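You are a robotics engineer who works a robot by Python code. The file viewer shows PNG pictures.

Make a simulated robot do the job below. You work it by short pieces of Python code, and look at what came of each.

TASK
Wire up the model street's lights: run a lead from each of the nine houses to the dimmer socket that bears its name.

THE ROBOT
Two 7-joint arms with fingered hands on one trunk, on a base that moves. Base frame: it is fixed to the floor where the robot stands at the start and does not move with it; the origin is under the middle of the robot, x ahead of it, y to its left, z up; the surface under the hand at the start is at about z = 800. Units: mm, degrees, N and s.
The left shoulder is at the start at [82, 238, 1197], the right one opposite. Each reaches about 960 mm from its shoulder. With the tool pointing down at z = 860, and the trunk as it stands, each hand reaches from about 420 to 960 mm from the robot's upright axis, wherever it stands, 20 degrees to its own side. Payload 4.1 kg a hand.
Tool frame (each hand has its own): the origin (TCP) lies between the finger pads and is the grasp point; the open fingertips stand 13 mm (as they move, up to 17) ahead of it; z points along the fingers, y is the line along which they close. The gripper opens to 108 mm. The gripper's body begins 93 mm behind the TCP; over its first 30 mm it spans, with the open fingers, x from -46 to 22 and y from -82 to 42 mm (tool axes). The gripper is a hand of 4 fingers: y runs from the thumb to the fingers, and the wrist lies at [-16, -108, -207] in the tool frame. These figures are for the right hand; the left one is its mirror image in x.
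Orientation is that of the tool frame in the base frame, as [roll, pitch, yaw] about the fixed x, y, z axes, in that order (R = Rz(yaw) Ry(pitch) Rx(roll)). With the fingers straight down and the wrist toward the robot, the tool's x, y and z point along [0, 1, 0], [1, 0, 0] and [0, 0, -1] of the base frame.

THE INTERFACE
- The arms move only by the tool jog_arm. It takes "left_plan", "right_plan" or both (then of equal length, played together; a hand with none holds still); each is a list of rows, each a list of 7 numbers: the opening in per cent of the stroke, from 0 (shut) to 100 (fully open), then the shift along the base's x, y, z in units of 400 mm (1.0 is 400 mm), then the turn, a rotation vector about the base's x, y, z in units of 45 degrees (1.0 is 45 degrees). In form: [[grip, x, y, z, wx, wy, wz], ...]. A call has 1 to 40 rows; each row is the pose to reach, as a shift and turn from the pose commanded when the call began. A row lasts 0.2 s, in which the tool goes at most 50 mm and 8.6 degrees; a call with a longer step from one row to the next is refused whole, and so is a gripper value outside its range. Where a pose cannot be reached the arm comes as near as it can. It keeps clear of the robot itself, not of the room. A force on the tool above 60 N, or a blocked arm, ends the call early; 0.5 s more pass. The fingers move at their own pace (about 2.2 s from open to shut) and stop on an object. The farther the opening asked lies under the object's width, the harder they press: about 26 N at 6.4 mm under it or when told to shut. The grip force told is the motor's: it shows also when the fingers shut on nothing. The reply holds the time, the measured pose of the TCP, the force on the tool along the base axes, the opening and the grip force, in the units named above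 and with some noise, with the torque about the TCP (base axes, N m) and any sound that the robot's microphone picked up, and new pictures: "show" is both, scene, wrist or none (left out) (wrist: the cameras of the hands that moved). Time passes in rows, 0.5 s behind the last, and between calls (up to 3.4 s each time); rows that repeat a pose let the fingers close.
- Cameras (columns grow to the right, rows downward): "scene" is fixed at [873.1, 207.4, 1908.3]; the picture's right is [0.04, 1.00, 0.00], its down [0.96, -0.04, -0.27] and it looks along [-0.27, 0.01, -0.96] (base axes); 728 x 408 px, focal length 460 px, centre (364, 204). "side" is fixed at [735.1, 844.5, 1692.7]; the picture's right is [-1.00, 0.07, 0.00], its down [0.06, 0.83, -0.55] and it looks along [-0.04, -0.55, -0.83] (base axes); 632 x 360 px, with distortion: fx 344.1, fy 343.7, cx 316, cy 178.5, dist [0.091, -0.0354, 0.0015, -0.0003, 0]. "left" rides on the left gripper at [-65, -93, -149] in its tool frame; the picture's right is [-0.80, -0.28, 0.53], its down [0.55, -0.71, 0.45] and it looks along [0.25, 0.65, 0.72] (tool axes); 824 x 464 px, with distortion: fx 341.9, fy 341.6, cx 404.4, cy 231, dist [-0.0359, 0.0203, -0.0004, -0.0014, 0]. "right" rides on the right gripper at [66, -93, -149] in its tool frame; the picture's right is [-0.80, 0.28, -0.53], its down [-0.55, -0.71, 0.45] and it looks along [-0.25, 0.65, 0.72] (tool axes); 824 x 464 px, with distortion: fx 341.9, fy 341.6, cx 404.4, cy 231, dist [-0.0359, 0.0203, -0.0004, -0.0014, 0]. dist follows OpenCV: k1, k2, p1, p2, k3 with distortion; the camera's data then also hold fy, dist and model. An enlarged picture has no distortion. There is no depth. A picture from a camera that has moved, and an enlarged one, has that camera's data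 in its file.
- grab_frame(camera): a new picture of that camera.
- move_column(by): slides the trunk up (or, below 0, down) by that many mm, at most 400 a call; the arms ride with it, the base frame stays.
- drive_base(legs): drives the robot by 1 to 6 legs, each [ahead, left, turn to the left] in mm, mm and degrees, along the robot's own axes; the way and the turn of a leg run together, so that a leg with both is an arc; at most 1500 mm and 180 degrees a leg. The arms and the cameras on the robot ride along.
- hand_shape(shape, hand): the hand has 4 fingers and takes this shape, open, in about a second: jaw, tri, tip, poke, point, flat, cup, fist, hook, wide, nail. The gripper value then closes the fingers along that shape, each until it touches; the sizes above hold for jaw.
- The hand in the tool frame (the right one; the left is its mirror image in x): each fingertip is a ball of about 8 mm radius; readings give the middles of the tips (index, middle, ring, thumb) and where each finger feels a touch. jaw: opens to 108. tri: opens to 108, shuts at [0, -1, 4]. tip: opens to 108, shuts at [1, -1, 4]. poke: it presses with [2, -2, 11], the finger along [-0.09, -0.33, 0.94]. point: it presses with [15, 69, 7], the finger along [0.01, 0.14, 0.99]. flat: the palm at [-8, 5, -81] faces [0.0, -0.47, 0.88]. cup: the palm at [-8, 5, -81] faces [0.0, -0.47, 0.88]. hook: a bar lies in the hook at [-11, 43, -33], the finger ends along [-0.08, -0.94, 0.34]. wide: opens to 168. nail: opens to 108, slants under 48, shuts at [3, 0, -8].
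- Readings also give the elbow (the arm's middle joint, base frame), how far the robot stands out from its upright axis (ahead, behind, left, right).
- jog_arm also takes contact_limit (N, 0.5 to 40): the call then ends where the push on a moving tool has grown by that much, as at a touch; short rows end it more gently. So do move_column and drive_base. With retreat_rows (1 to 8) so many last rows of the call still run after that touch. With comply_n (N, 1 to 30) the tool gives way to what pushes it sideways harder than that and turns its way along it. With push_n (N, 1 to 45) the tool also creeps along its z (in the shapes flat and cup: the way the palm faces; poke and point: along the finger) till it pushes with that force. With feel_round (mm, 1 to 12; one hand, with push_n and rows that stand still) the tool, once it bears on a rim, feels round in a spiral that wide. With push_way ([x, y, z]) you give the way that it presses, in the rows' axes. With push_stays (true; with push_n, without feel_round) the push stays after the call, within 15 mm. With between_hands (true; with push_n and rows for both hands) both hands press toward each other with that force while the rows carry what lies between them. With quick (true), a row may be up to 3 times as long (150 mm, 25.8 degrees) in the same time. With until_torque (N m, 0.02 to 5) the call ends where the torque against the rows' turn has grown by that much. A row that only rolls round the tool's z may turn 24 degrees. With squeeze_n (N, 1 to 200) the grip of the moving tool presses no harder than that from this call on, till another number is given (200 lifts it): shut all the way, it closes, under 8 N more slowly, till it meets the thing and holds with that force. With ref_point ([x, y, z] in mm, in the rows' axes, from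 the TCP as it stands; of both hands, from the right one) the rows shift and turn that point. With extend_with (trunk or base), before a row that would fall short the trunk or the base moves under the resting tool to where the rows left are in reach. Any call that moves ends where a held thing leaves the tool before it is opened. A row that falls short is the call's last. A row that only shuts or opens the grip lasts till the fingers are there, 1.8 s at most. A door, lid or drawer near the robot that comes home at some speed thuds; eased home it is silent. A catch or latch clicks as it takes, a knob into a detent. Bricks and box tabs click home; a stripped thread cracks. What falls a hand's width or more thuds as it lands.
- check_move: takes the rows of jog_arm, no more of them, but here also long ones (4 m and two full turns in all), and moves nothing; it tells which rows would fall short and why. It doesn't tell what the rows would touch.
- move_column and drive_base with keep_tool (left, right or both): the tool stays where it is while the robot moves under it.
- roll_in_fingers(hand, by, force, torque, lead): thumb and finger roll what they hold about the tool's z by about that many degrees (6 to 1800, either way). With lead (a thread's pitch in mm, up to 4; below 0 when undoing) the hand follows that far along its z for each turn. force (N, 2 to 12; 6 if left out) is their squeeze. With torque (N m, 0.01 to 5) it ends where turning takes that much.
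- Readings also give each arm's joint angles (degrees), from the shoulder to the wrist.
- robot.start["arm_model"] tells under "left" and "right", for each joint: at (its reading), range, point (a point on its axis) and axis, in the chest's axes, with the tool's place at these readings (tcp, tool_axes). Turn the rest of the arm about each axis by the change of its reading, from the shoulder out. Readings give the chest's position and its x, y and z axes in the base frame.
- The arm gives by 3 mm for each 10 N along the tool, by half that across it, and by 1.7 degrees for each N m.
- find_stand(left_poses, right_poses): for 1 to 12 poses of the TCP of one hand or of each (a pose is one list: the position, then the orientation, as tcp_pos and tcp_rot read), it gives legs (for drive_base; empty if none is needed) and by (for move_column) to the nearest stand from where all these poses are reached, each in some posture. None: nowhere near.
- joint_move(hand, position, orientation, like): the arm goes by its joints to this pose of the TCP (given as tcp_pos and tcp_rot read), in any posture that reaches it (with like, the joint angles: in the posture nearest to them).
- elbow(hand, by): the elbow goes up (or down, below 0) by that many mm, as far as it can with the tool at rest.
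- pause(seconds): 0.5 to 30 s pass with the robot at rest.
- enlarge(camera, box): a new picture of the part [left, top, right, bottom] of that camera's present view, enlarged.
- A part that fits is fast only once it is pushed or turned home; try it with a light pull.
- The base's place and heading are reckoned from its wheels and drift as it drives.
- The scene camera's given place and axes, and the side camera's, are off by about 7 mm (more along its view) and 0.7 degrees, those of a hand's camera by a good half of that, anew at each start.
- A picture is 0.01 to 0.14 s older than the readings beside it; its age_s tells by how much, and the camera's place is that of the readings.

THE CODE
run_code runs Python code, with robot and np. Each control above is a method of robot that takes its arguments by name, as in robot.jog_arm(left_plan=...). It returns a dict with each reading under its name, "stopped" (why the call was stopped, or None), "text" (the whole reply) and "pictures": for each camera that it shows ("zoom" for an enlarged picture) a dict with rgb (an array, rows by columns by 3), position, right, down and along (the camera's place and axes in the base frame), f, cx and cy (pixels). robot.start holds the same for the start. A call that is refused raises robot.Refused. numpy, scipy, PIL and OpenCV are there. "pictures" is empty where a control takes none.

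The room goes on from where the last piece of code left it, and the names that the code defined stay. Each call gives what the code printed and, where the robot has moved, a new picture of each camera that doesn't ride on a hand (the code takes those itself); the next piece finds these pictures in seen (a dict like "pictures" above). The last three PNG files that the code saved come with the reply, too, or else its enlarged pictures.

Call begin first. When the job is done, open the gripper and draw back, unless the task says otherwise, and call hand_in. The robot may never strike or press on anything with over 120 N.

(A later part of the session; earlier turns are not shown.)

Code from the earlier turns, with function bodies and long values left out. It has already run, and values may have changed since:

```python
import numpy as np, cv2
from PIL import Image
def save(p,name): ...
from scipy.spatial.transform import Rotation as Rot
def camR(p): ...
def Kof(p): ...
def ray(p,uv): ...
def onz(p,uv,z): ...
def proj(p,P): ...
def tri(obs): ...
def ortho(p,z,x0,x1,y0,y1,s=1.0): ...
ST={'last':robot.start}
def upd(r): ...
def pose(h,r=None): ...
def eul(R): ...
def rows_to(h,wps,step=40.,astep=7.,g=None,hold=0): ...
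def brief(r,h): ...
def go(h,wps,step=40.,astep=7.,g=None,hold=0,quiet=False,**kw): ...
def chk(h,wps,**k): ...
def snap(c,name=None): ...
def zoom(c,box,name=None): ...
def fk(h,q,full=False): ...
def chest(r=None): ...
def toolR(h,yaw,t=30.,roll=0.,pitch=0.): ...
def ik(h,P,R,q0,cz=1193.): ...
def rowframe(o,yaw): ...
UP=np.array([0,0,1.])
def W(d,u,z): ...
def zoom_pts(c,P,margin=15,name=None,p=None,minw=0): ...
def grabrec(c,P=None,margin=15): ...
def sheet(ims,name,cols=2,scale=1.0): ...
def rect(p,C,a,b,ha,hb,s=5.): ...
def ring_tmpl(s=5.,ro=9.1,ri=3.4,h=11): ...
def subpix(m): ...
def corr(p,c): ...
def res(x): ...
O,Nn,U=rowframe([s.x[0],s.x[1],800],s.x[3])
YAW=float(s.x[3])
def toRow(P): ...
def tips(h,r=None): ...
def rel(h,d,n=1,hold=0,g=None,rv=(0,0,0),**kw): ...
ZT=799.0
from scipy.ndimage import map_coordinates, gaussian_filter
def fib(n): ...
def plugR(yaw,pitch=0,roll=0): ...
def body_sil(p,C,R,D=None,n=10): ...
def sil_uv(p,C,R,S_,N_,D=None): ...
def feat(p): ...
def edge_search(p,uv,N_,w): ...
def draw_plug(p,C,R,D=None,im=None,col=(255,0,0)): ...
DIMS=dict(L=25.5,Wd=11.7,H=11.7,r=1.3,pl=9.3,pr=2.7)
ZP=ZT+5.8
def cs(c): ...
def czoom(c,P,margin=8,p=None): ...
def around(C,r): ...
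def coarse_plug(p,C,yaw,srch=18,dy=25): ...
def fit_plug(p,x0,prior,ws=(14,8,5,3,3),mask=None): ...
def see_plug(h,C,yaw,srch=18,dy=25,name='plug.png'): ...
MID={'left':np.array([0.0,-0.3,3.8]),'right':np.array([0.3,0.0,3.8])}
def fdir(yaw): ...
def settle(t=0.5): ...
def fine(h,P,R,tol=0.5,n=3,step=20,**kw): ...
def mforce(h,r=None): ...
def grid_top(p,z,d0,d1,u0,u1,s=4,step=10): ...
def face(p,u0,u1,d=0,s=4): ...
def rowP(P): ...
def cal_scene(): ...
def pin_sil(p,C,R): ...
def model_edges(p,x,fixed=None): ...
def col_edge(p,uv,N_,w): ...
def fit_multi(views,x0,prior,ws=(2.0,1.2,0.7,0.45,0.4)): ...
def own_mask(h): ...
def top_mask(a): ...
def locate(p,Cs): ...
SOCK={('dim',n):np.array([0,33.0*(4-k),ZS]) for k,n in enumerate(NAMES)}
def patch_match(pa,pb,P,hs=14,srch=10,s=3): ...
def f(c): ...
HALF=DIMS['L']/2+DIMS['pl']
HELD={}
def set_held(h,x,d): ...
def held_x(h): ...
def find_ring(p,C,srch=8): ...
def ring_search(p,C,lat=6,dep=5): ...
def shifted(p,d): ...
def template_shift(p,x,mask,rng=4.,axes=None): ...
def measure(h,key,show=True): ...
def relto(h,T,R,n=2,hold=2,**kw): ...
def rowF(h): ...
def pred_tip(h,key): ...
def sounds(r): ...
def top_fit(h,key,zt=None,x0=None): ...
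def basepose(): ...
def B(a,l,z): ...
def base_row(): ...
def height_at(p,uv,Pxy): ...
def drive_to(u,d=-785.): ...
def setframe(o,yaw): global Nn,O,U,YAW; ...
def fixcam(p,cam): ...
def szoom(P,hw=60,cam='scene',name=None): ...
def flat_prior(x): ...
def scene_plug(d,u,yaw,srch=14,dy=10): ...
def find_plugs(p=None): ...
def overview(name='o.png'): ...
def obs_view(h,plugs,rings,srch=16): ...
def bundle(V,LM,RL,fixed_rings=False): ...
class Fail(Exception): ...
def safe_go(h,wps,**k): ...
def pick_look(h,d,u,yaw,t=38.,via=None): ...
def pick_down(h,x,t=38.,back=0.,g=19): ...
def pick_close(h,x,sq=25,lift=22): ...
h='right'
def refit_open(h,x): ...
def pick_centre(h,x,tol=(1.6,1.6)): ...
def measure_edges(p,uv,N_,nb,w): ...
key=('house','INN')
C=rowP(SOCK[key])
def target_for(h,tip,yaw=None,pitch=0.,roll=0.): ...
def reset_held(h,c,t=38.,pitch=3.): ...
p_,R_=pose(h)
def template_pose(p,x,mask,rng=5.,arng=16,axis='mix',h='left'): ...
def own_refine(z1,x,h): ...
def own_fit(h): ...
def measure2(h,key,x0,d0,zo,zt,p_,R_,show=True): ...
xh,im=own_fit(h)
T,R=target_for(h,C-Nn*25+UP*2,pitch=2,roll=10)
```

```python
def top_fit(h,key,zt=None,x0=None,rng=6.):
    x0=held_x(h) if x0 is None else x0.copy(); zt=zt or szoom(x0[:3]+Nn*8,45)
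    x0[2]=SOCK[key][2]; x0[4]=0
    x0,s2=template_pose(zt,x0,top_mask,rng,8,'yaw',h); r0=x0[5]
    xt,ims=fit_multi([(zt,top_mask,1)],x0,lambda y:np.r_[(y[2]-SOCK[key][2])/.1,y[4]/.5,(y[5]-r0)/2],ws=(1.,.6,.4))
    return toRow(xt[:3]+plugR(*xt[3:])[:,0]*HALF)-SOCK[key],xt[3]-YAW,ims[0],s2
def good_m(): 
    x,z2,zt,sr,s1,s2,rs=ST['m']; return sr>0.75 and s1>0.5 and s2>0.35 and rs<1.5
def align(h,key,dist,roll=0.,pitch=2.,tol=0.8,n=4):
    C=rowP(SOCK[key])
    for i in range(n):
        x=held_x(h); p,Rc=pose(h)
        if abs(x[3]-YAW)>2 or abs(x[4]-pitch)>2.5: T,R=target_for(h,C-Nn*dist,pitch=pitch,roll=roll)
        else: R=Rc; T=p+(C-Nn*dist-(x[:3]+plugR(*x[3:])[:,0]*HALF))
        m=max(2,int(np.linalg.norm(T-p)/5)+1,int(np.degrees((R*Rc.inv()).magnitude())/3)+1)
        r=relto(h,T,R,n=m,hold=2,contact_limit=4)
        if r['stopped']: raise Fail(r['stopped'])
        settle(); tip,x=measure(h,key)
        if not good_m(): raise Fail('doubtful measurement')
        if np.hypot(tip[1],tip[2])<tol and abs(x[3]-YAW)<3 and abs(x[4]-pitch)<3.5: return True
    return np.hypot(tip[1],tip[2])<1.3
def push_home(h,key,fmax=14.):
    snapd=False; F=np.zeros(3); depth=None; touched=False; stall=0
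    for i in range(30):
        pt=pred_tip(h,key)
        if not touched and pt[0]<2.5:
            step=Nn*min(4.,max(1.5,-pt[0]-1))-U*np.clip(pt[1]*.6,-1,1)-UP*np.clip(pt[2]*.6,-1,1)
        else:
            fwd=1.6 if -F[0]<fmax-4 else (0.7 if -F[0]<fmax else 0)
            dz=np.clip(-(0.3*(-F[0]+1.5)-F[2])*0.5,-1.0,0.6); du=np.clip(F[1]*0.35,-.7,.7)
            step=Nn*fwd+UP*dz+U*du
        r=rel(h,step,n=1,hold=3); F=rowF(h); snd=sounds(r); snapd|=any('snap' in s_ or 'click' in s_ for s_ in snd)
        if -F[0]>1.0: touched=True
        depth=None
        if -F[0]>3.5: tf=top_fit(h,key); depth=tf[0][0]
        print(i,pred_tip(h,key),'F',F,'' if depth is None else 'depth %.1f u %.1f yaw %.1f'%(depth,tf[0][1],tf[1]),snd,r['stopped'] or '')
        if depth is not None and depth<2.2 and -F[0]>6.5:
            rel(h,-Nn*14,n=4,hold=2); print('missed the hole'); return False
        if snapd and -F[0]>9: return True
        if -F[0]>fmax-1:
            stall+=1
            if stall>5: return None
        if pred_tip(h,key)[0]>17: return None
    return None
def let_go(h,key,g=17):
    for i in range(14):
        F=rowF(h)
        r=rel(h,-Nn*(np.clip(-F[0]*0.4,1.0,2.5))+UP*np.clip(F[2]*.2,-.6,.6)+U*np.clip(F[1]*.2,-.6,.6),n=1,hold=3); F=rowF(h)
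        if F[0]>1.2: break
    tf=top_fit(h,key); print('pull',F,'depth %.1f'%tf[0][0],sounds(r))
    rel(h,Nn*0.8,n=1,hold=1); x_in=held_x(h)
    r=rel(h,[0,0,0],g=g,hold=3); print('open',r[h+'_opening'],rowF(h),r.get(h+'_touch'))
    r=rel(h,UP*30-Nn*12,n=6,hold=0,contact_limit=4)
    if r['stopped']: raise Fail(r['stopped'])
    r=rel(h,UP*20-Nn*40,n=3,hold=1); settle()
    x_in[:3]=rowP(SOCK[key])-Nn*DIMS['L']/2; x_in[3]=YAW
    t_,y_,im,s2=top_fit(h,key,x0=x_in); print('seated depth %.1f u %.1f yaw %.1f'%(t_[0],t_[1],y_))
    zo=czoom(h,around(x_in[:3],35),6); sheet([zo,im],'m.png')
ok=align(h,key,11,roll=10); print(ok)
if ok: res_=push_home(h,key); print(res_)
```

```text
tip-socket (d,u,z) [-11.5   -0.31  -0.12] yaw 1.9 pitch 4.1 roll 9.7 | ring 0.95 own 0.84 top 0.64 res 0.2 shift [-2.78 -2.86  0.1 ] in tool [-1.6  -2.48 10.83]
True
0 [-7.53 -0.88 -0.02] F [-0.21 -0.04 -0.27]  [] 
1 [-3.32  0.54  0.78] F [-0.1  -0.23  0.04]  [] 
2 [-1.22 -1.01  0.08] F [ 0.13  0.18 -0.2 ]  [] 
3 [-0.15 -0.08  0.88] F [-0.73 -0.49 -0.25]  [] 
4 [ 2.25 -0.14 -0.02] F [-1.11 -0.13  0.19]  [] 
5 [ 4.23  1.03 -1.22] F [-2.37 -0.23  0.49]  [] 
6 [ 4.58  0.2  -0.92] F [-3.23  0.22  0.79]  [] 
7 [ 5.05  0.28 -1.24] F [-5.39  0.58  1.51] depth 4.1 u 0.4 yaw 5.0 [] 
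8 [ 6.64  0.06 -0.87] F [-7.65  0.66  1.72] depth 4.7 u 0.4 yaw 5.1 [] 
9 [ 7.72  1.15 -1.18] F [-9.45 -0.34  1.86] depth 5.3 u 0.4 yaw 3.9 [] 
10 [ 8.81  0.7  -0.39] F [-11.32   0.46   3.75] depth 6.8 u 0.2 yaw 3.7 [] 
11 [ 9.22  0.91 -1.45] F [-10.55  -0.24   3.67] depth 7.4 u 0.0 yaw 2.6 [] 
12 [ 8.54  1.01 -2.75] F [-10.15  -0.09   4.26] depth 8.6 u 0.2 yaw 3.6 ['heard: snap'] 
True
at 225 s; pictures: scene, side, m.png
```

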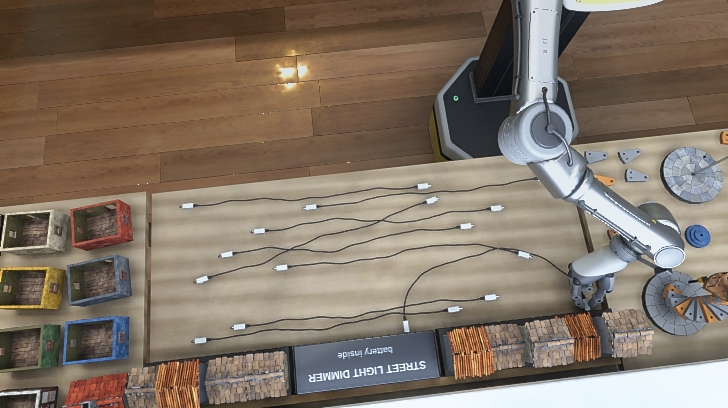

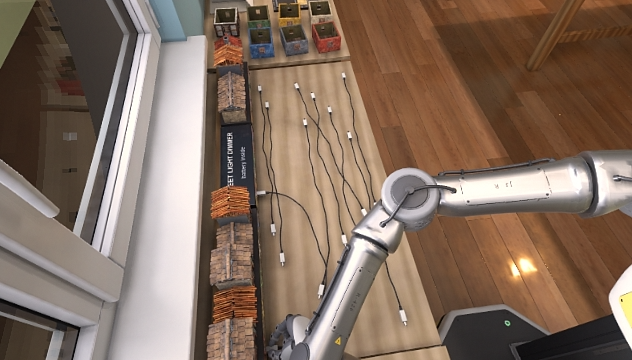

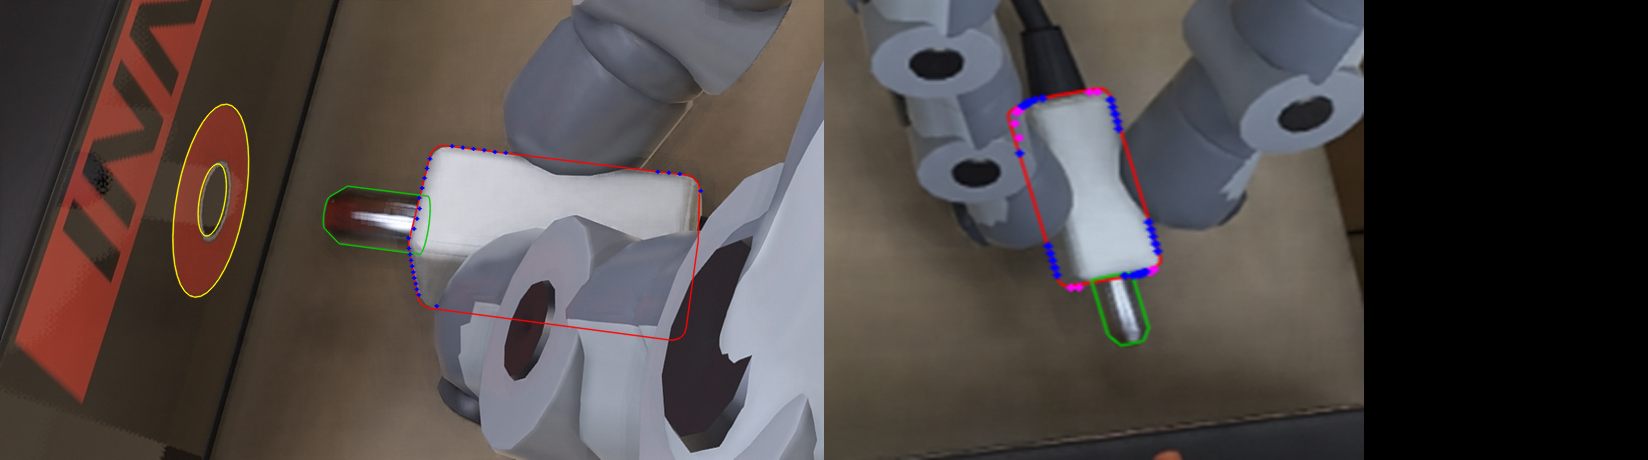

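```python
r=rel(h,Nn*1.2,hold=3); print(rowF(h))
let_go(h,key)
safe_go(h,[(W(-200,470,930),toolR(h,YAW+20,35))])
overview()
```

```text
[-10.49  -0.52   4.12]
pull [2.51 0.27 2.33] depth 8.7 []
open 17.5 [ 0.87 -0.12  0.76] None
seated depth 8.9 u -0.2 yaw 1.2
[236s] right pos [641.9 657.1 930.7] rot [-179.7  -35.1   23.7] F [-0.3  0.1 -0.3] open 17.5 gf 0.0 stopped: None
at 236 s; pictures: scene, side, m.png, o.png
```

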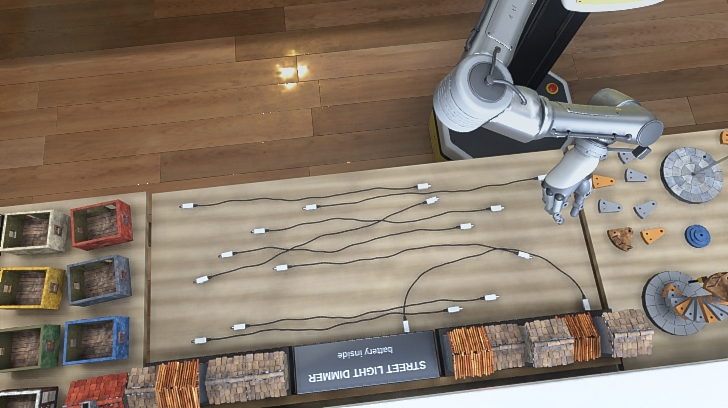

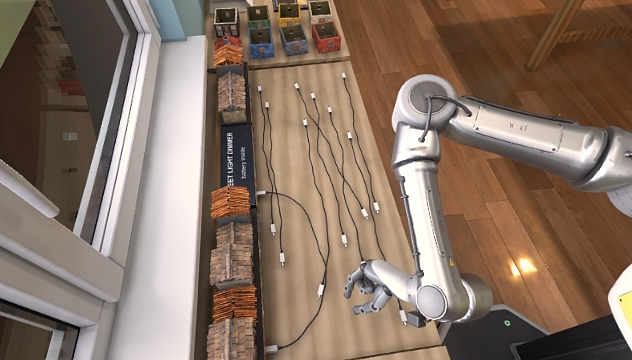

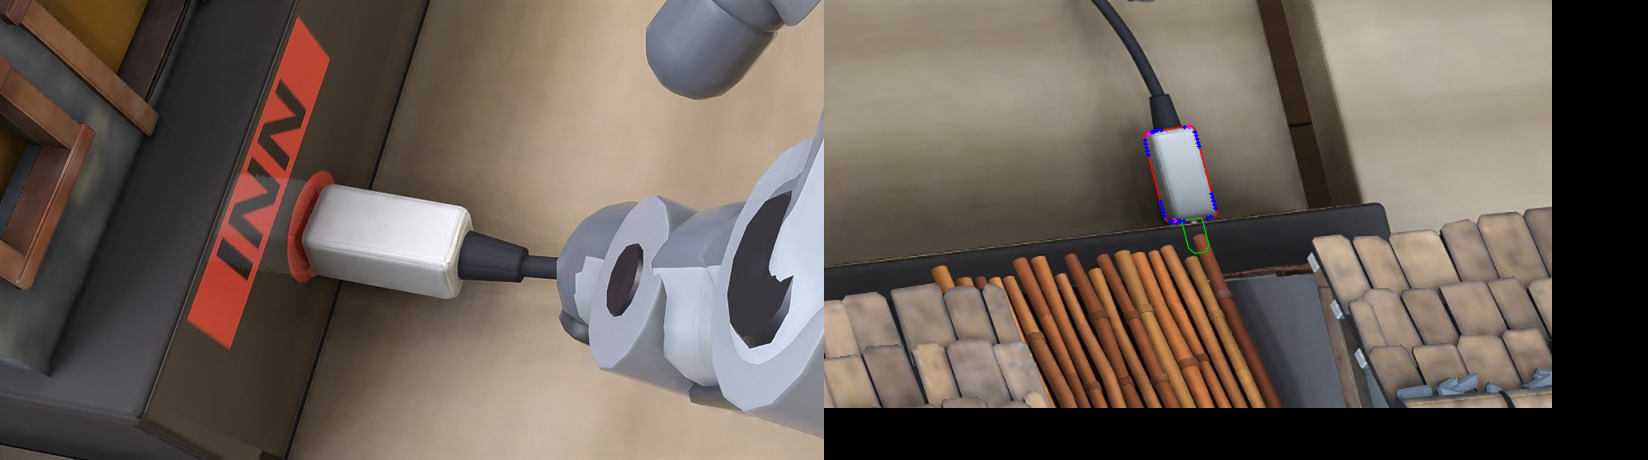

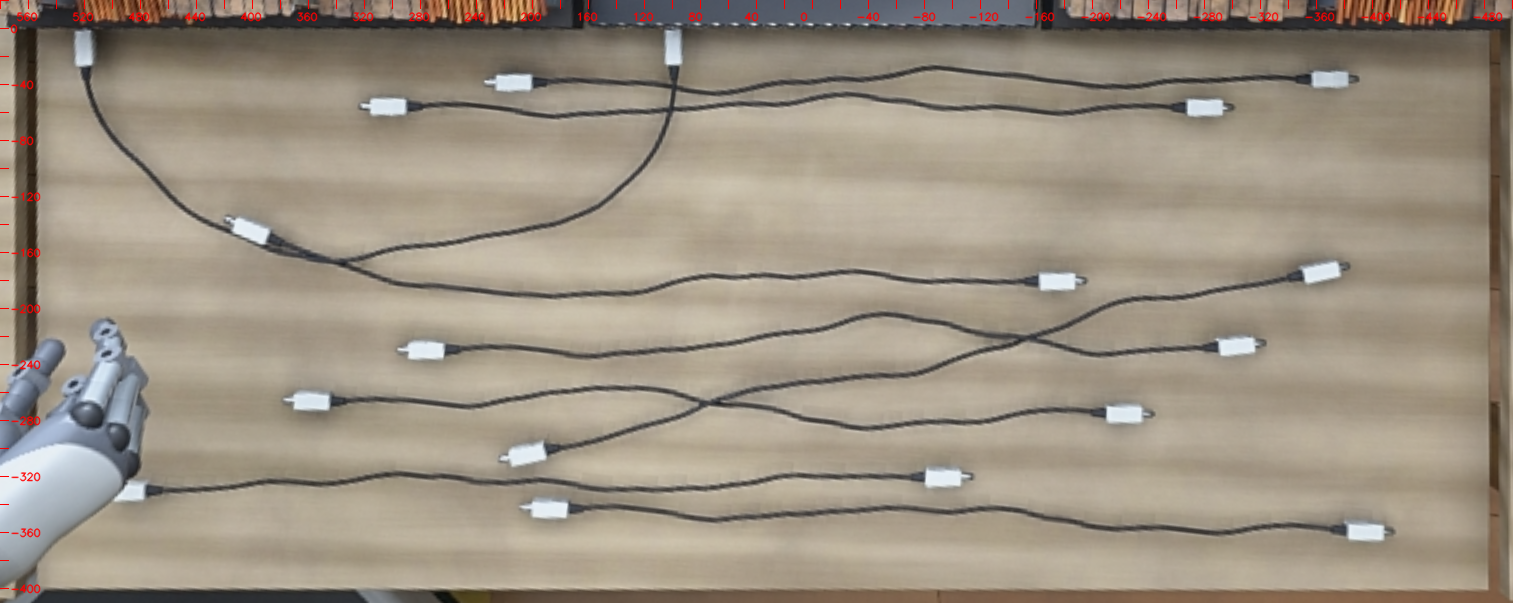

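```python
h='right'
r=drive_to(560)
x=pick_look(h,-55.3,303.4,90,via=[(W(-150,330,900),toolR(h,YAW+70,38))]); print(ST['last']['right_joint angles'])
zoom('side',[200,190,360,280],'zs.png')
```

```text
base (array([-785.  ,  561.42]), 0.02000474932114571) None
plug row [-54.04 301.53 804.8 ] yaw-row 90.1 score 0.9 inl 0.85
[88.2, 55.8, -128.2, 68.9, -143.3, -20.9, -56.3]
at 241 s; pictures: scene, side, plug.png, zs.png
```

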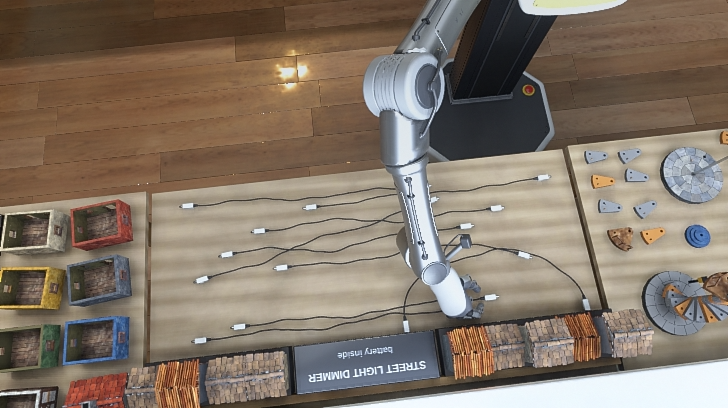

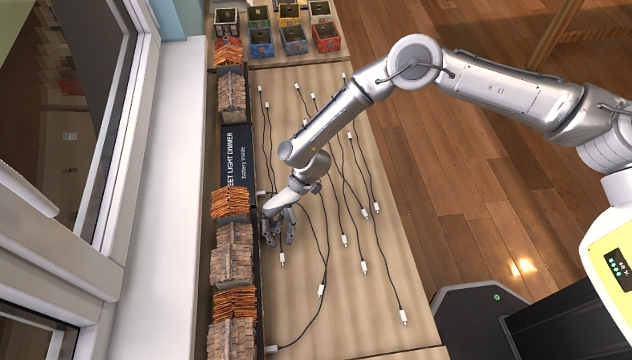

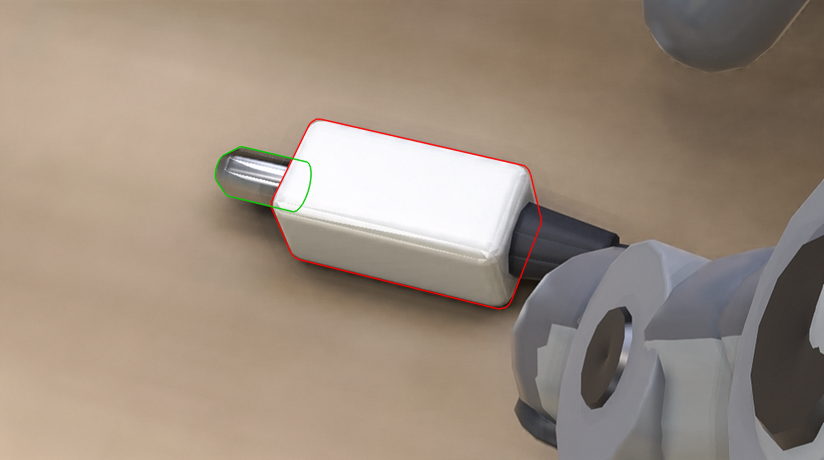

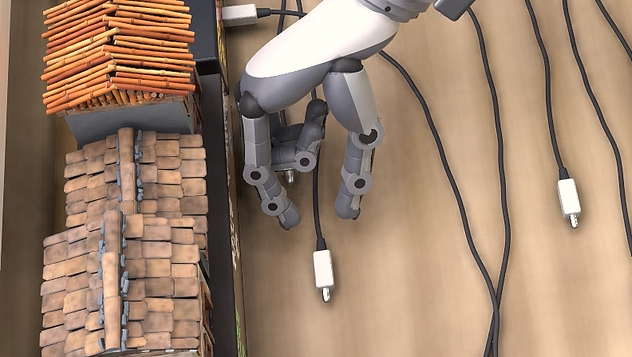

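```python
def refit_open(h,x):
    zo=czoom(h,around(x[:3],28),4); sg=1 if h=='left' else -1
    m=lambda a:(a[1]*sg>0.9 and a[2]>0.9) or a[0]>0.8
    y,s1=template_pose(zo,x,m,6.,6,'yaw',h); y[:3]=onz(zo,proj(zo,y[:3])[0],ZP)[0]
    x,im=fit_multi([(zo,m,1)],y,lambda y:np.r_[(y[2]-ZP)/.2,y[4]/.5,y[5]/.5],ws=(1.,.6,.4))
    p,R=pose(h); e=x[:3]-(p+R.apply(MID[h])); f=fdir(x[3]); l=fdir(x[3]+90)
    return x,e@f,e@l,im[0]
def pick_centre(h,x,tol=((-1.2,3.0),2.5)):
    for k in range(3):
        x,ef,el,im=refit_open(h,x); print('plug ahead %.1f left %.1f'%(ef,el))
        if (tol[0][0]<ef<tol[0][1] and abs(el)<tol[1]) or k==2: break
        rel(h,[0,0,2.5],hold=0); rel(h,(fdir(x[3])*(ef-0.8)+fdir(x[3]+90)*el)*0.75,n=2,hold=2)
        for i in range(8):
            r=rel(h,[0,0,-0.9],hold=3)
            if mforce(h)[2]>0.7: break
        print('tcp z',pose(h)[0][2],rowF(h),r.get(h+'_touch'))
    Image.fromarray(im).save('plug2.png'); return x
def pick_close(h,x,sq=25,lift=22):
    r=rel(h,[0,0,0],g=0,hold=4,squeeze_n=14); r=rel(h,[0,0,0],g=0,hold=3,squeeze_n=sq)
    print('closed',r[h+'_opening'],r[h+'_finger_force'],r.get(h+'_touch'))
    xg=x.copy(); zo=czoom(h,around(xg[:3],26),4); xg,s1=template_pose(zo,xg,own_mask(h),5.,10,'yaw',h); xg[:3]=onz(zo,proj(zo,xg[:3])[0],ZP)[0]
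    xg,im0=fit_multi([(zo,own_mask(h),1)],xg,lambda y:np.r_[(y[2]-ZP)/.2,y[4]/.5,y[5]/2],ws=(1.,.6,.4)); set_held(h,xg,np.zeros(3))
    r=rel(h,[0,0,lift],n=4,hold=2)
    xh,im1=own_fit(h); r=ST['last']; print('lifted',r[h+'_opening'],r[h+'_finger_force'],'in tool',HELD[h][0],'pitch %.1f'%xh[4],'score %.2f'%ST['own'],'F',rowF(h))
    sheet([im0[0],im1],'plug2.png')
    if ST['own']<0.5 or not 4<r[h+'_opening']<13: raise Fail('grasp doubtful')
def grasp(h,x,t=38.,g=19):
    pick_down(h,x,t,back=0.8,g=g); x=pick_centre(h,x); pick_close(h,x)
grasp(h,x)
```

```text
down: tcp z 812.9 F [-0.37  0.96  2.16] err [0.31 0.39] touch [None, None, None, [-6.8, -19.8, 11.7]]
plug ahead 1.9 left -0.2
closed 8.6 11.1 [[1.6, 4.8, 4.0], None, None, [0.9, -6.8, 3.5]]
lifted 8.6 11.3 in tool [-0.04 -1.26  9.41] pitch 1.0 score 0.76 F [-0.24  0.04 -0.16]
at 252 s; pictures: scene, side, plug2.png
```

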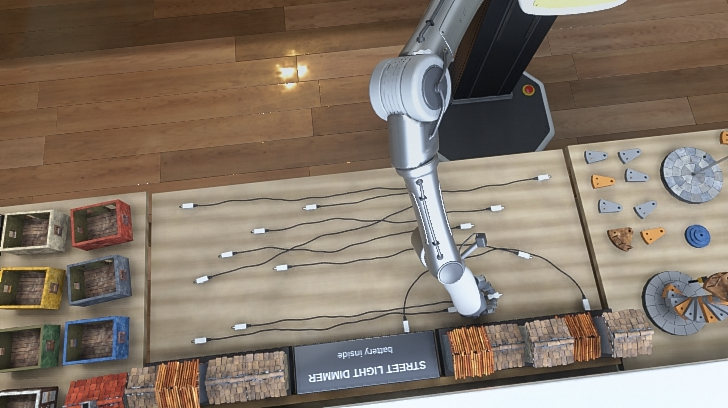

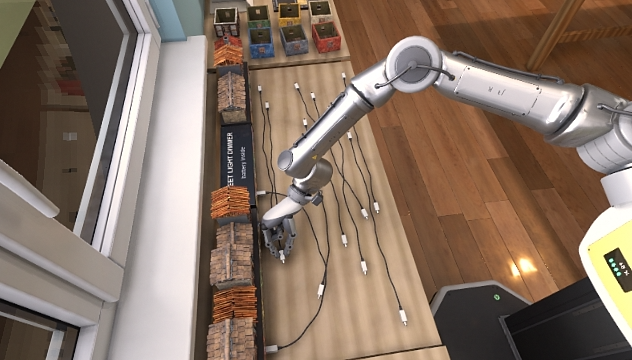

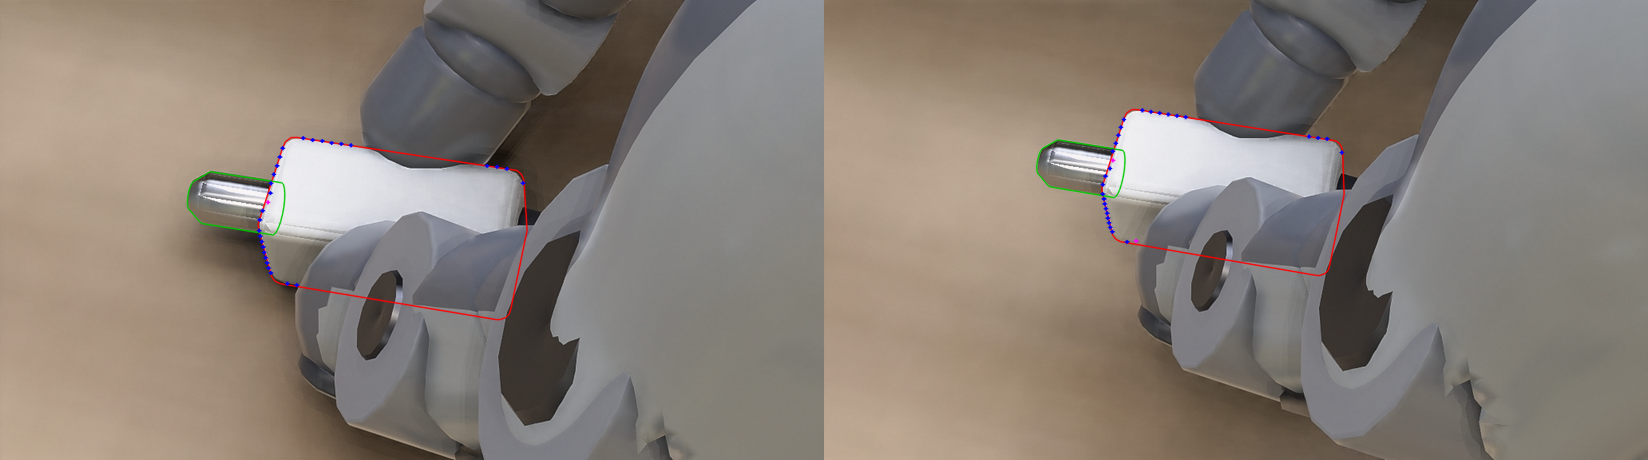

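```python
def carry(h,key,via,roll=0.):
    C=rowP(SOCK[key]); T,R=target_for(h,C-Nn*25+UP*3,pitch=2,roll=roll)
    wp=list(via)+[(T-Nn*35+UP*18,R)]
    t=chk(h,wp+[(T+Nn*40,R)],step=25,astep=6)
    if not t.startswith('every'): raise Fail(t)
    safe_go(h,wp,step=25,astep=6,hold=1,quiet=True)
    xh,im=own_fit(h); print('carried; in tool',HELD[h][0],'yaw %.1f pitch %.1f'%(xh[3]-YAW,xh[4]),'score %.2f'%ST['own'],ST['last'][h+'_opening'],ST['last'][h+'_joint angles'])
    if ST['own']<0.5: Image.fromarray(im).save('m.png'); raise Fail('lost sight of the plug')
    T,R=target_for(h,C-Nn*25+UP*3,pitch=2,roll=roll)
    r=go(h,[(T,R)],step=8,astep=3,hold=2,contact_limit=4,quiet=True)
    if r['stopped']: raise Fail(r['stopped'])
    settle(); measure(h,key)
    if not good_m(): raise Fail('doubtful measurement')
def insert(h,key,roll=0.,g=17):
    for k in range(3):
        ok=align(h,key,11,roll=roll)
        if not ok: raise Fail('not aligned')
        import shutil; shutil.copy('m.png','pre.png')
        res_=push_home(h,key)
        if res_ is None: raise Fail('stuck')
        if res_: break
        settle(); measure(h,key)
    else: raise Fail('missed three times')
    rel(h,Nn*1.2,hold=3); let_go(h,key,g)
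key=('house','FORGE')
carry(h,key,[(W(-100,315,850),None),(W(-125,345,850),toolR(h,YAW+45,38))])
insert(h,key)
safe_go(h,[(W(-200,300,930),toolR(h,YAW+20,35))],quiet=True)
overview()
```

```text
carried; in tool [-1.7  -3.26  9.92] yaw -0.8 pitch 3.2 score 0.80 8.0 [71.8, 37.5, -81.7, 88.2, -144.6, 102.7, -6.3]
tip-socket (d,u,z) [-26.57  -2.54   1.29] yaw 1.2 pitch 1.9 roll -0.5 | ring 0.97 own 0.85 top 0.70 res 0.2 shift [-1.15 -0.52 -1.09] in tool [-1.12 -2.43  9.97]
tip-socket (d,u,z) [-10.98   0.52   0.48] yaw 1.1 pitch 1.7 roll 0.7 | ring 0.95 own 0.89 top 0.75 res 0.3 shift [-2.23 -1.85 -0.17] in tool [-1.49 -2.81 10.16]
0 [-8.11 -0.08  0.98] F [ 0.16 -0.14 -0.06]  [] 
1 [-4.18 -1.15 -0.62] F [ 0.02 -0.32  0.05]  [] 
2 [-1.46  0.47 -0.02] F [ 0.33 -0.47 -0.09]  [] 
3 [-0.26  0.49  0.48] F [-0.54 -0.55 -0.08]  [] 
4 [1.95 0.44 0.28] F [-1.75  0.06  0.06]  [] 
5 [ 3.47  0.74 -0.22] F [-2.72  0.51  0.64]  [] 
6 [3.43 0.14 0.08] F [-3.44  1.11  0.77]  [] 
7 [5.64 0.64 0.13] F [-5.98  0.2   1.58] depth 4.0 u -0.1 yaw 3.6 [] 
8 [5.43 0.45 0.23] F [-8.14  0.85  2.01] depth 4.8 u -0.2 yaw 3.8 [] 
9 [ 6.54  0.48 -1.07] F [-10.42   0.45   2.41] depth 5.4 u 0.1 yaw 4.5 [] 
10 [ 8.17  0.95 -1.54] F [-7.88 -0.88  2.51] depth 7.3 u 0.1 yaw 4.1 [] 
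11 [10.88  0.96 -0.34] F [-8.27  0.2   2.85] depth 8.7 u -0.4 yaw 2.5 ['heard: snap'] 
12 [11.28  0.94 -0.14] F [-10.04   0.59   4.38] depth 9.3 u 0.9 yaw 7.3 [] 
pull [ 2.27 -0.25  1.28] depth 8.8 []
open 20.0 [ 0.15 -0.13  0.32] None
seated depth 8.9 u -0.6 yaw 0.5
at 289 s; pictures: scene, side, pre.png, m.png, o.png
```

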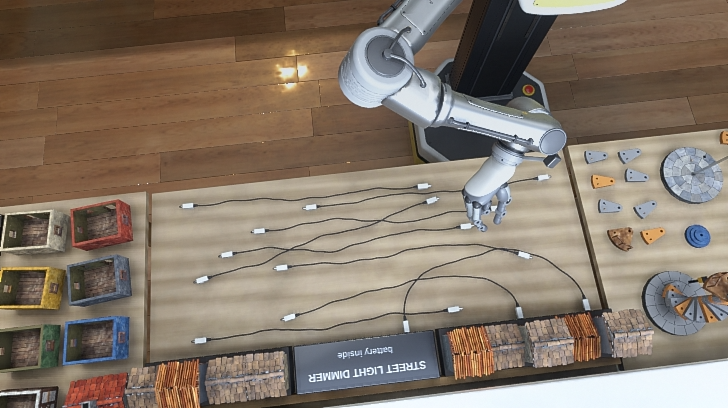

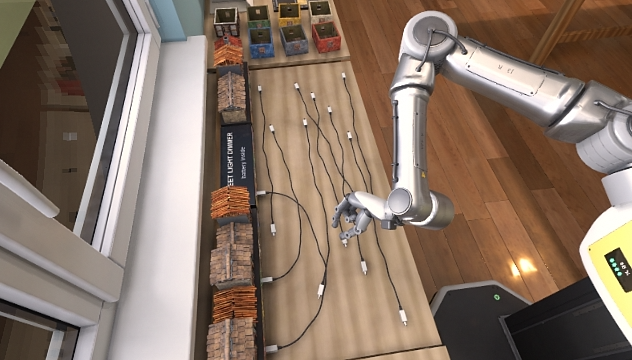

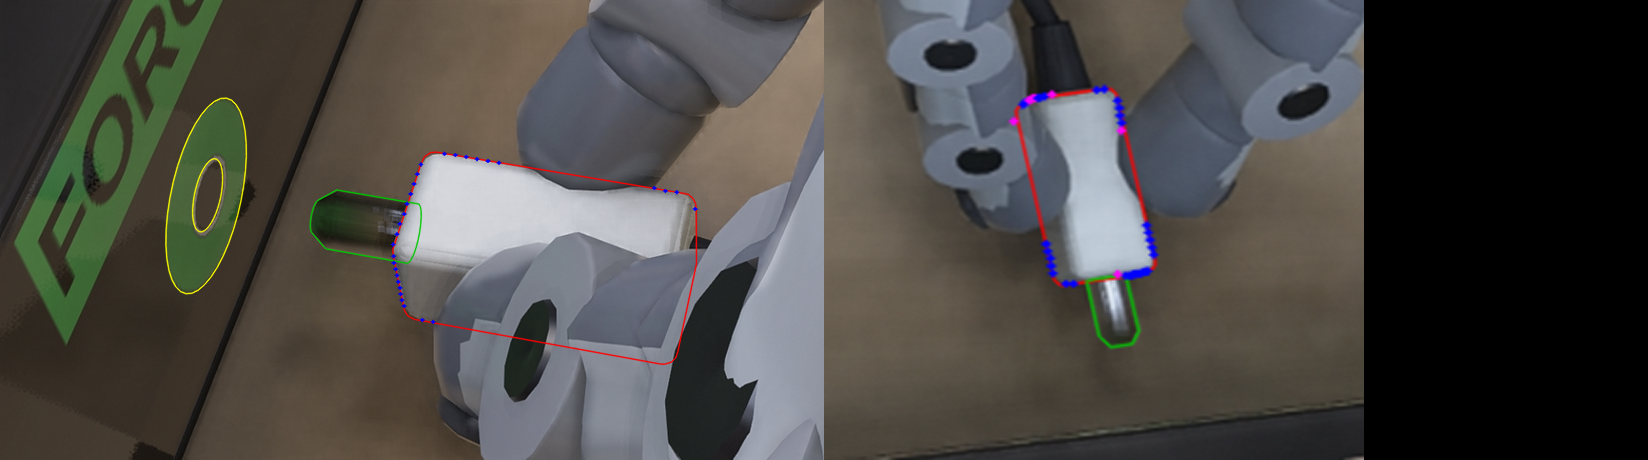

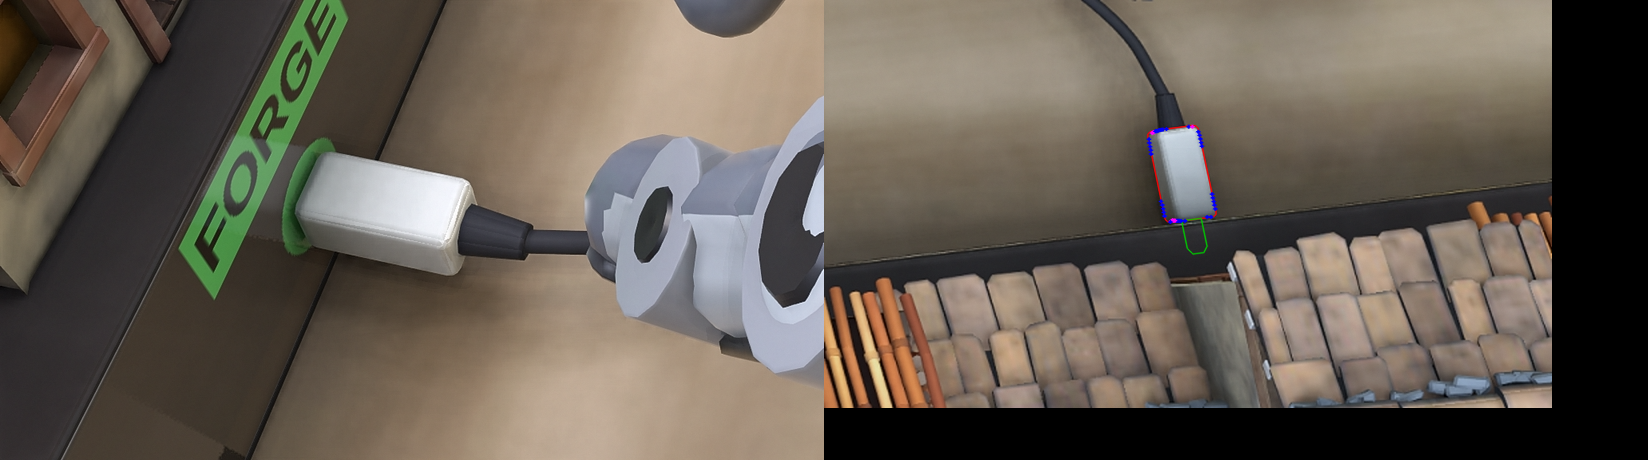

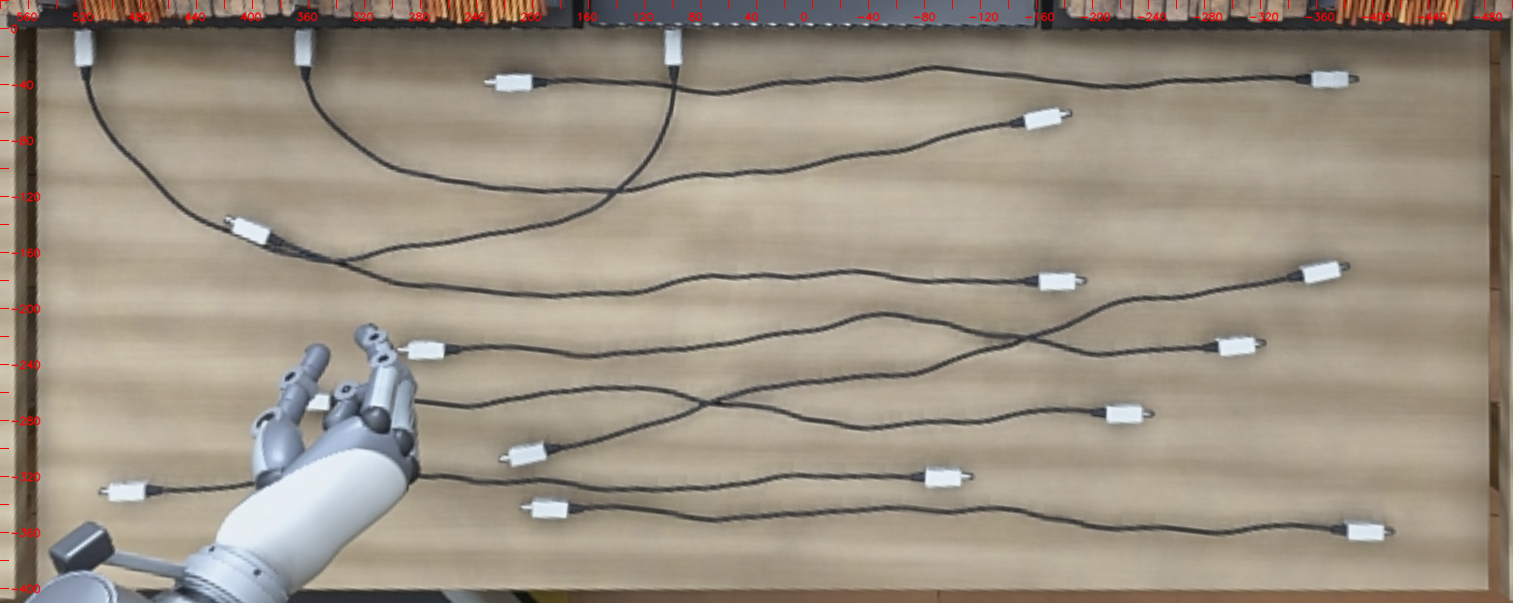

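```python
def sweep(h,p0,p1,yaw=0.,t=30.,dz=2.0,g=3):
    """closed fingertips go down at p0 (row d,u) and slide to p1"""
    R=toolR(h,YAW+yaw,t); off=R.apply(MID[h]); off[2]=0
    A=W(p0[0],p0[1],ZT+14.5+dz)-off; Bq=W(p1[0],p1[1],ZT+14.5+dz)-off
    pc=pose(h)[0]
    safe_go(h,[(np.r_[A[:2]-Nn[:2]*25,max(A[2]+60,min(pc[2],900))],R),(A+UP*28,R)],g=g,hold=2,quiet=True); fine(h,A+UP*28,R,1.,2)
    return R,A,Bq
def sweep2(h,R,A,Bq):
    r=go(h,[(A,R)],step=5,contact_limit=3.5,hold=2,quiet=True); print('down',toRow(pose(h)[0]),rowF(h),r['stopped'])
    if r['stopped'] and pose(h)[0][2]>A[2]+4: rel(h,UP*20,n=3); raise Fail('touched early')
    if r['stopped']: rel(h,UP*1.5,hold=2)
    r=rel(h,Bq-A,n=max(3,int(np.linalg.norm(Bq-A)/4)),hold=1,contact_limit=5); print('swept',toRow(pose(h)[0]),rowF(h),r['stopped'])
    back=(A-Bq)/np.linalg.norm(A-Bq)*3
    rel(h,back,hold=0); rel(h,UP*35,n=3,hold=1)
r=drive_to(430)
sw=sweep(h,(-18,208),(-55,208))
zoom('scene',[400,250,540,350],'zs.png'); snap('right','right.png')
```

```text
base (array([-781.75,  429.  ]), -0.3799952506788542) None
at 295 s; pictures: scene, side, zs.png, right.png
```

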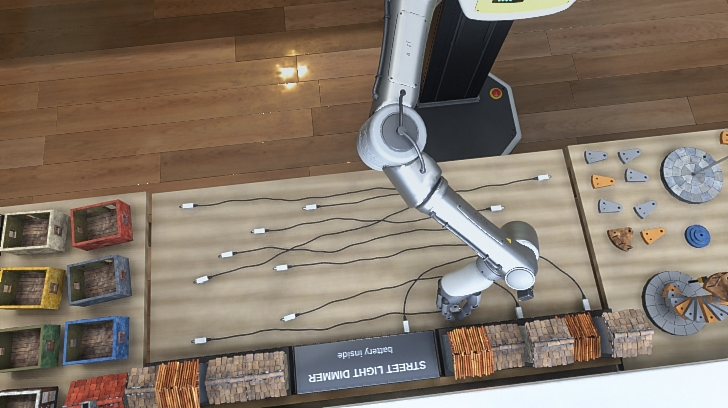

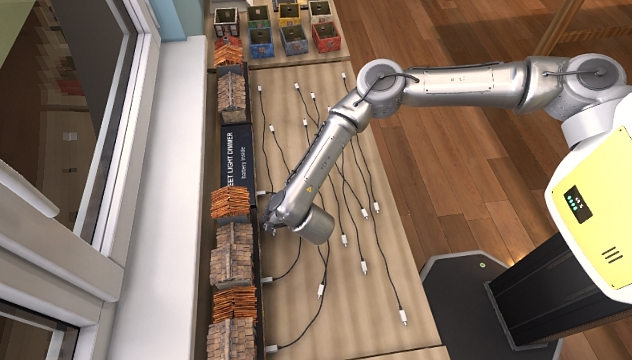

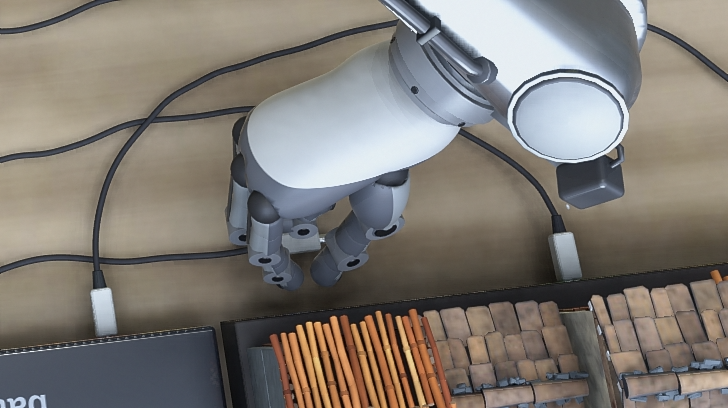

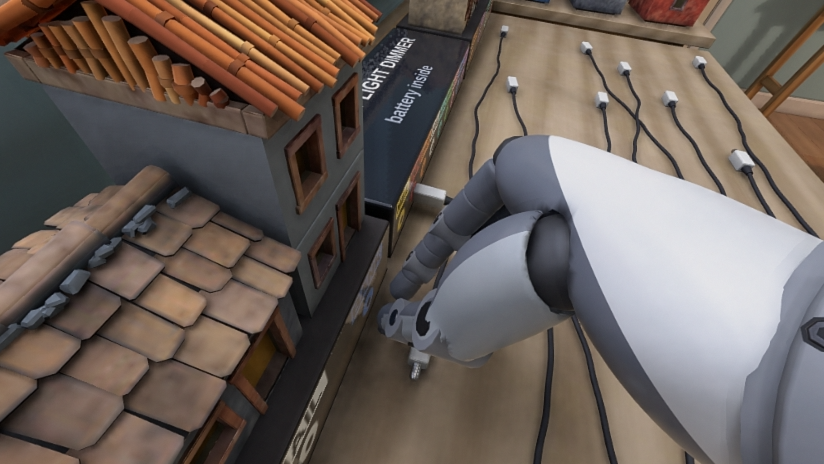

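```python
sweep2(h,*sw)
safe_go(h,[(W(-150,150,900),toolR(h,YAW+40,35))],quiet=True)
for a in find_plugs(): print(a)
overview()
```

```text
down [-19.62 207.12 815.7 ] [ 0.02 -0.05  0.05] None
swept [-56.82 206.84 815.2 ] [-0.61 -0.16  0.6 ] None
[-14.22  98.73   2.36]
[ -36.52 -368.44  -89.9 ]
[ -64.37 -164.5   -78.74]
[-71.58 211.35  99.5 ]
[-143.52  400.1    65.16]
[-169.36  128.24   31.92]
[-173.66 -362.23  -78.93]
[-177.42  108.77   28.75]
[-180.27 -175.1   -90.09]
[-226.73 -302.18  -86.77]
[-229.22  275.4    90.68]
[-230.72  177.4  -110.16]
[-265.03  356.85   90.72]
[-275.16 -222.5   -91.97]
[-318.42  230.59  -88.94]
[-320.06  -94.45  -86.99]
[-329.9   486.9    93.59]
[-358.54 -393.26  -92.34]
at 302 s; pictures: scene, side, o.png
```

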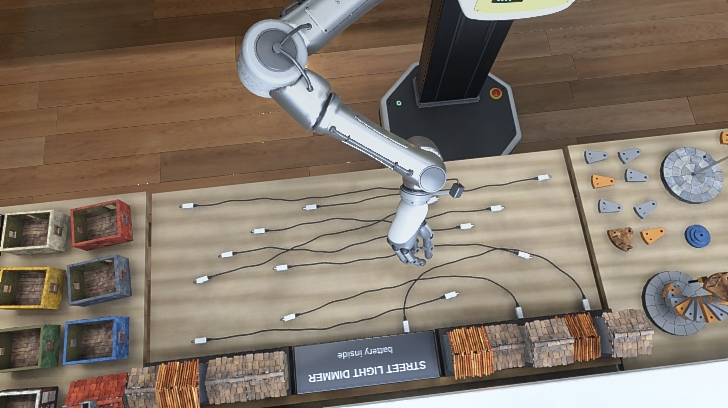

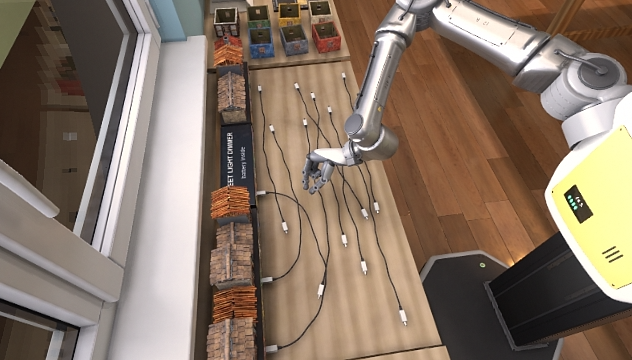

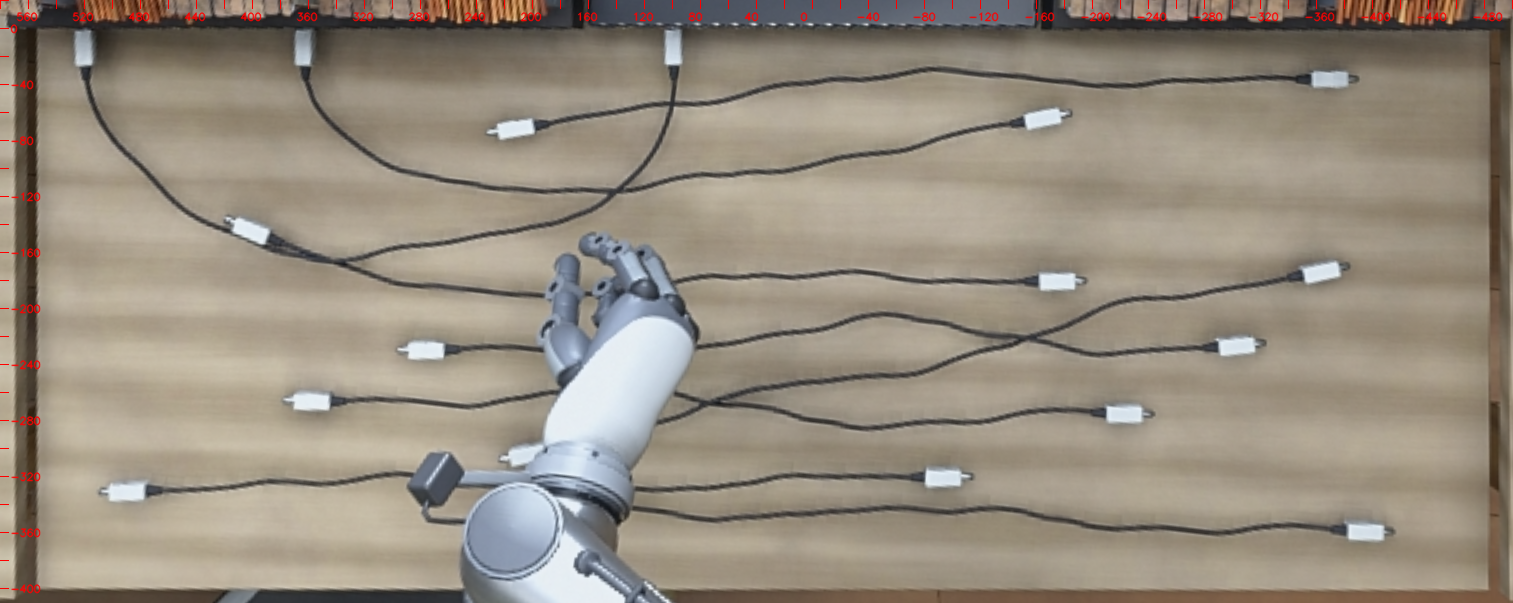

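```python
x=pick_look(h,-71.6,211.4,99.5); grasp(h,x)
key=('house','BANK')
carry(h,key,[(W(-100,205,850),None),(W(-120,200,850),toolR(h,YAW+45,38))])
insert(h,key)
safe_go(h,[(W(-230,250,950),toolR(h,YAW+20,35))],quiet=True)
overview()
```

```text
plug row [-69.7  208.48 804.8 ] yaw-row 98.4 score 0.9 inl 0.79
down: tcp z 815.4 F [-0.11 -0.3   0.86] err [ 0.76 -0.13] touch [None, None, None, [-6.7, -20.6, 12.4]]
plug ahead 1.6 left -1.7
closed 8.6 11.1 [[1.0, 6.4, 4.0], None, None, [0.5, -4.3, 3.2]]
lifted 8.6 11.5 in tool [-3.27 -1.24 10.07] pitch -0.0 score 0.76 F [-0.32  0.13  0.09]
carried; in tool [-0.93 -2.28 11.69] yaw 0.2 pitch 3.6 score 0.75 7.0 [65.6, 41.0, -74.1, 91.9, -151.9, 103.0, -12.0]
tip-socket (d,u,z) [-28.27  -0.12   2.42] yaw 1.1 pitch 2.8 roll -0.1 | ring 0.97 own 0.76 top 0.75 res 0.9 shift [-1.89  0.98 -1.75] in tool [-2.41 -0.12 10.37]
tip-socket (d,u,z) [-11.21  -0.2   -0.24] yaw 0.9 pitch 2.0 roll 0.5 | ring 0.96 own 0.75 top 0.72 res 0.7 shift [-1.25  0.22 -0.78] in tool [-2.47 -1.52 11.25]
0 [-6.28  1.57 -0.44] F [-0.11 -0.35 -0.53]  [] 
1 [-2.45  0.41 -0.94] F [-0.35 -0.1  -0.04]  [] 
2 [-0.56  0.28 -1.14] F [-0.25 -0.4  -0.07]  [] 
3 [ 0.87 -0.91  1.16] F [ 0.03 -0.39  0.05]  [] 
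4 [ 2.05 -0.74 -1.14] F [-0.49 -0.19 -0.54]  [] 
5 [ 2.83 -1.13  1.16] F [-1.44 -1.01 -0.51]  [] 
6 [ 4.9  -0.52  0.6 ] F [-2.2   0.08  0.58]  [] 
7 [ 5.31 -0.06  1.76] F [-4.44  0.52  1.79] depth 2.8 u -1.0 yaw -0.6 [] 
8 [5.55 0.53 0.36] F [-5.83  0.59  1.63] depth 3.6 u -1.1 yaw -0.6 [] 
9 [6.05 0.55 0.66] F [-8.01  0.44  1.54] depth 3.9 u -1.1 yaw -0.7 [] 
10 [7.34 0.26 0.16] F [-10.98   0.47   2.87] depth 4.6 u -1.0 yaw -1.1 [] 
11 [ 9.07  0.64 -0.14] F [-12.1    0.19   3.33] depth 5.3 u -1.0 yaw -0.9 [] 
12 [12.66  0.25  0.41] F [-8.72 -0.75  2.68] depth 8.6 u -1.1 yaw -0.7 ['heard: snap'] 
13 [12.5   0.85 -0.89] F [-8.48 -0.16  3.3 ] depth 9.8 u -1.0 yaw -0.2 [] 
14 [12.88  0.69 -0.74] F [-11.03   0.73   2.11] depth 10.1 u -1.0 yaw -0.1 [] 
pull [ 3.03 -0.4  -0.45] depth 9.6 []
open 17.4 [ 0.38 -0.03  0.02] None
seated depth 9.6 u -0.9 yaw -0.1
at 353 s; pictures: scene, side, pre.png, m.png, o.png
```

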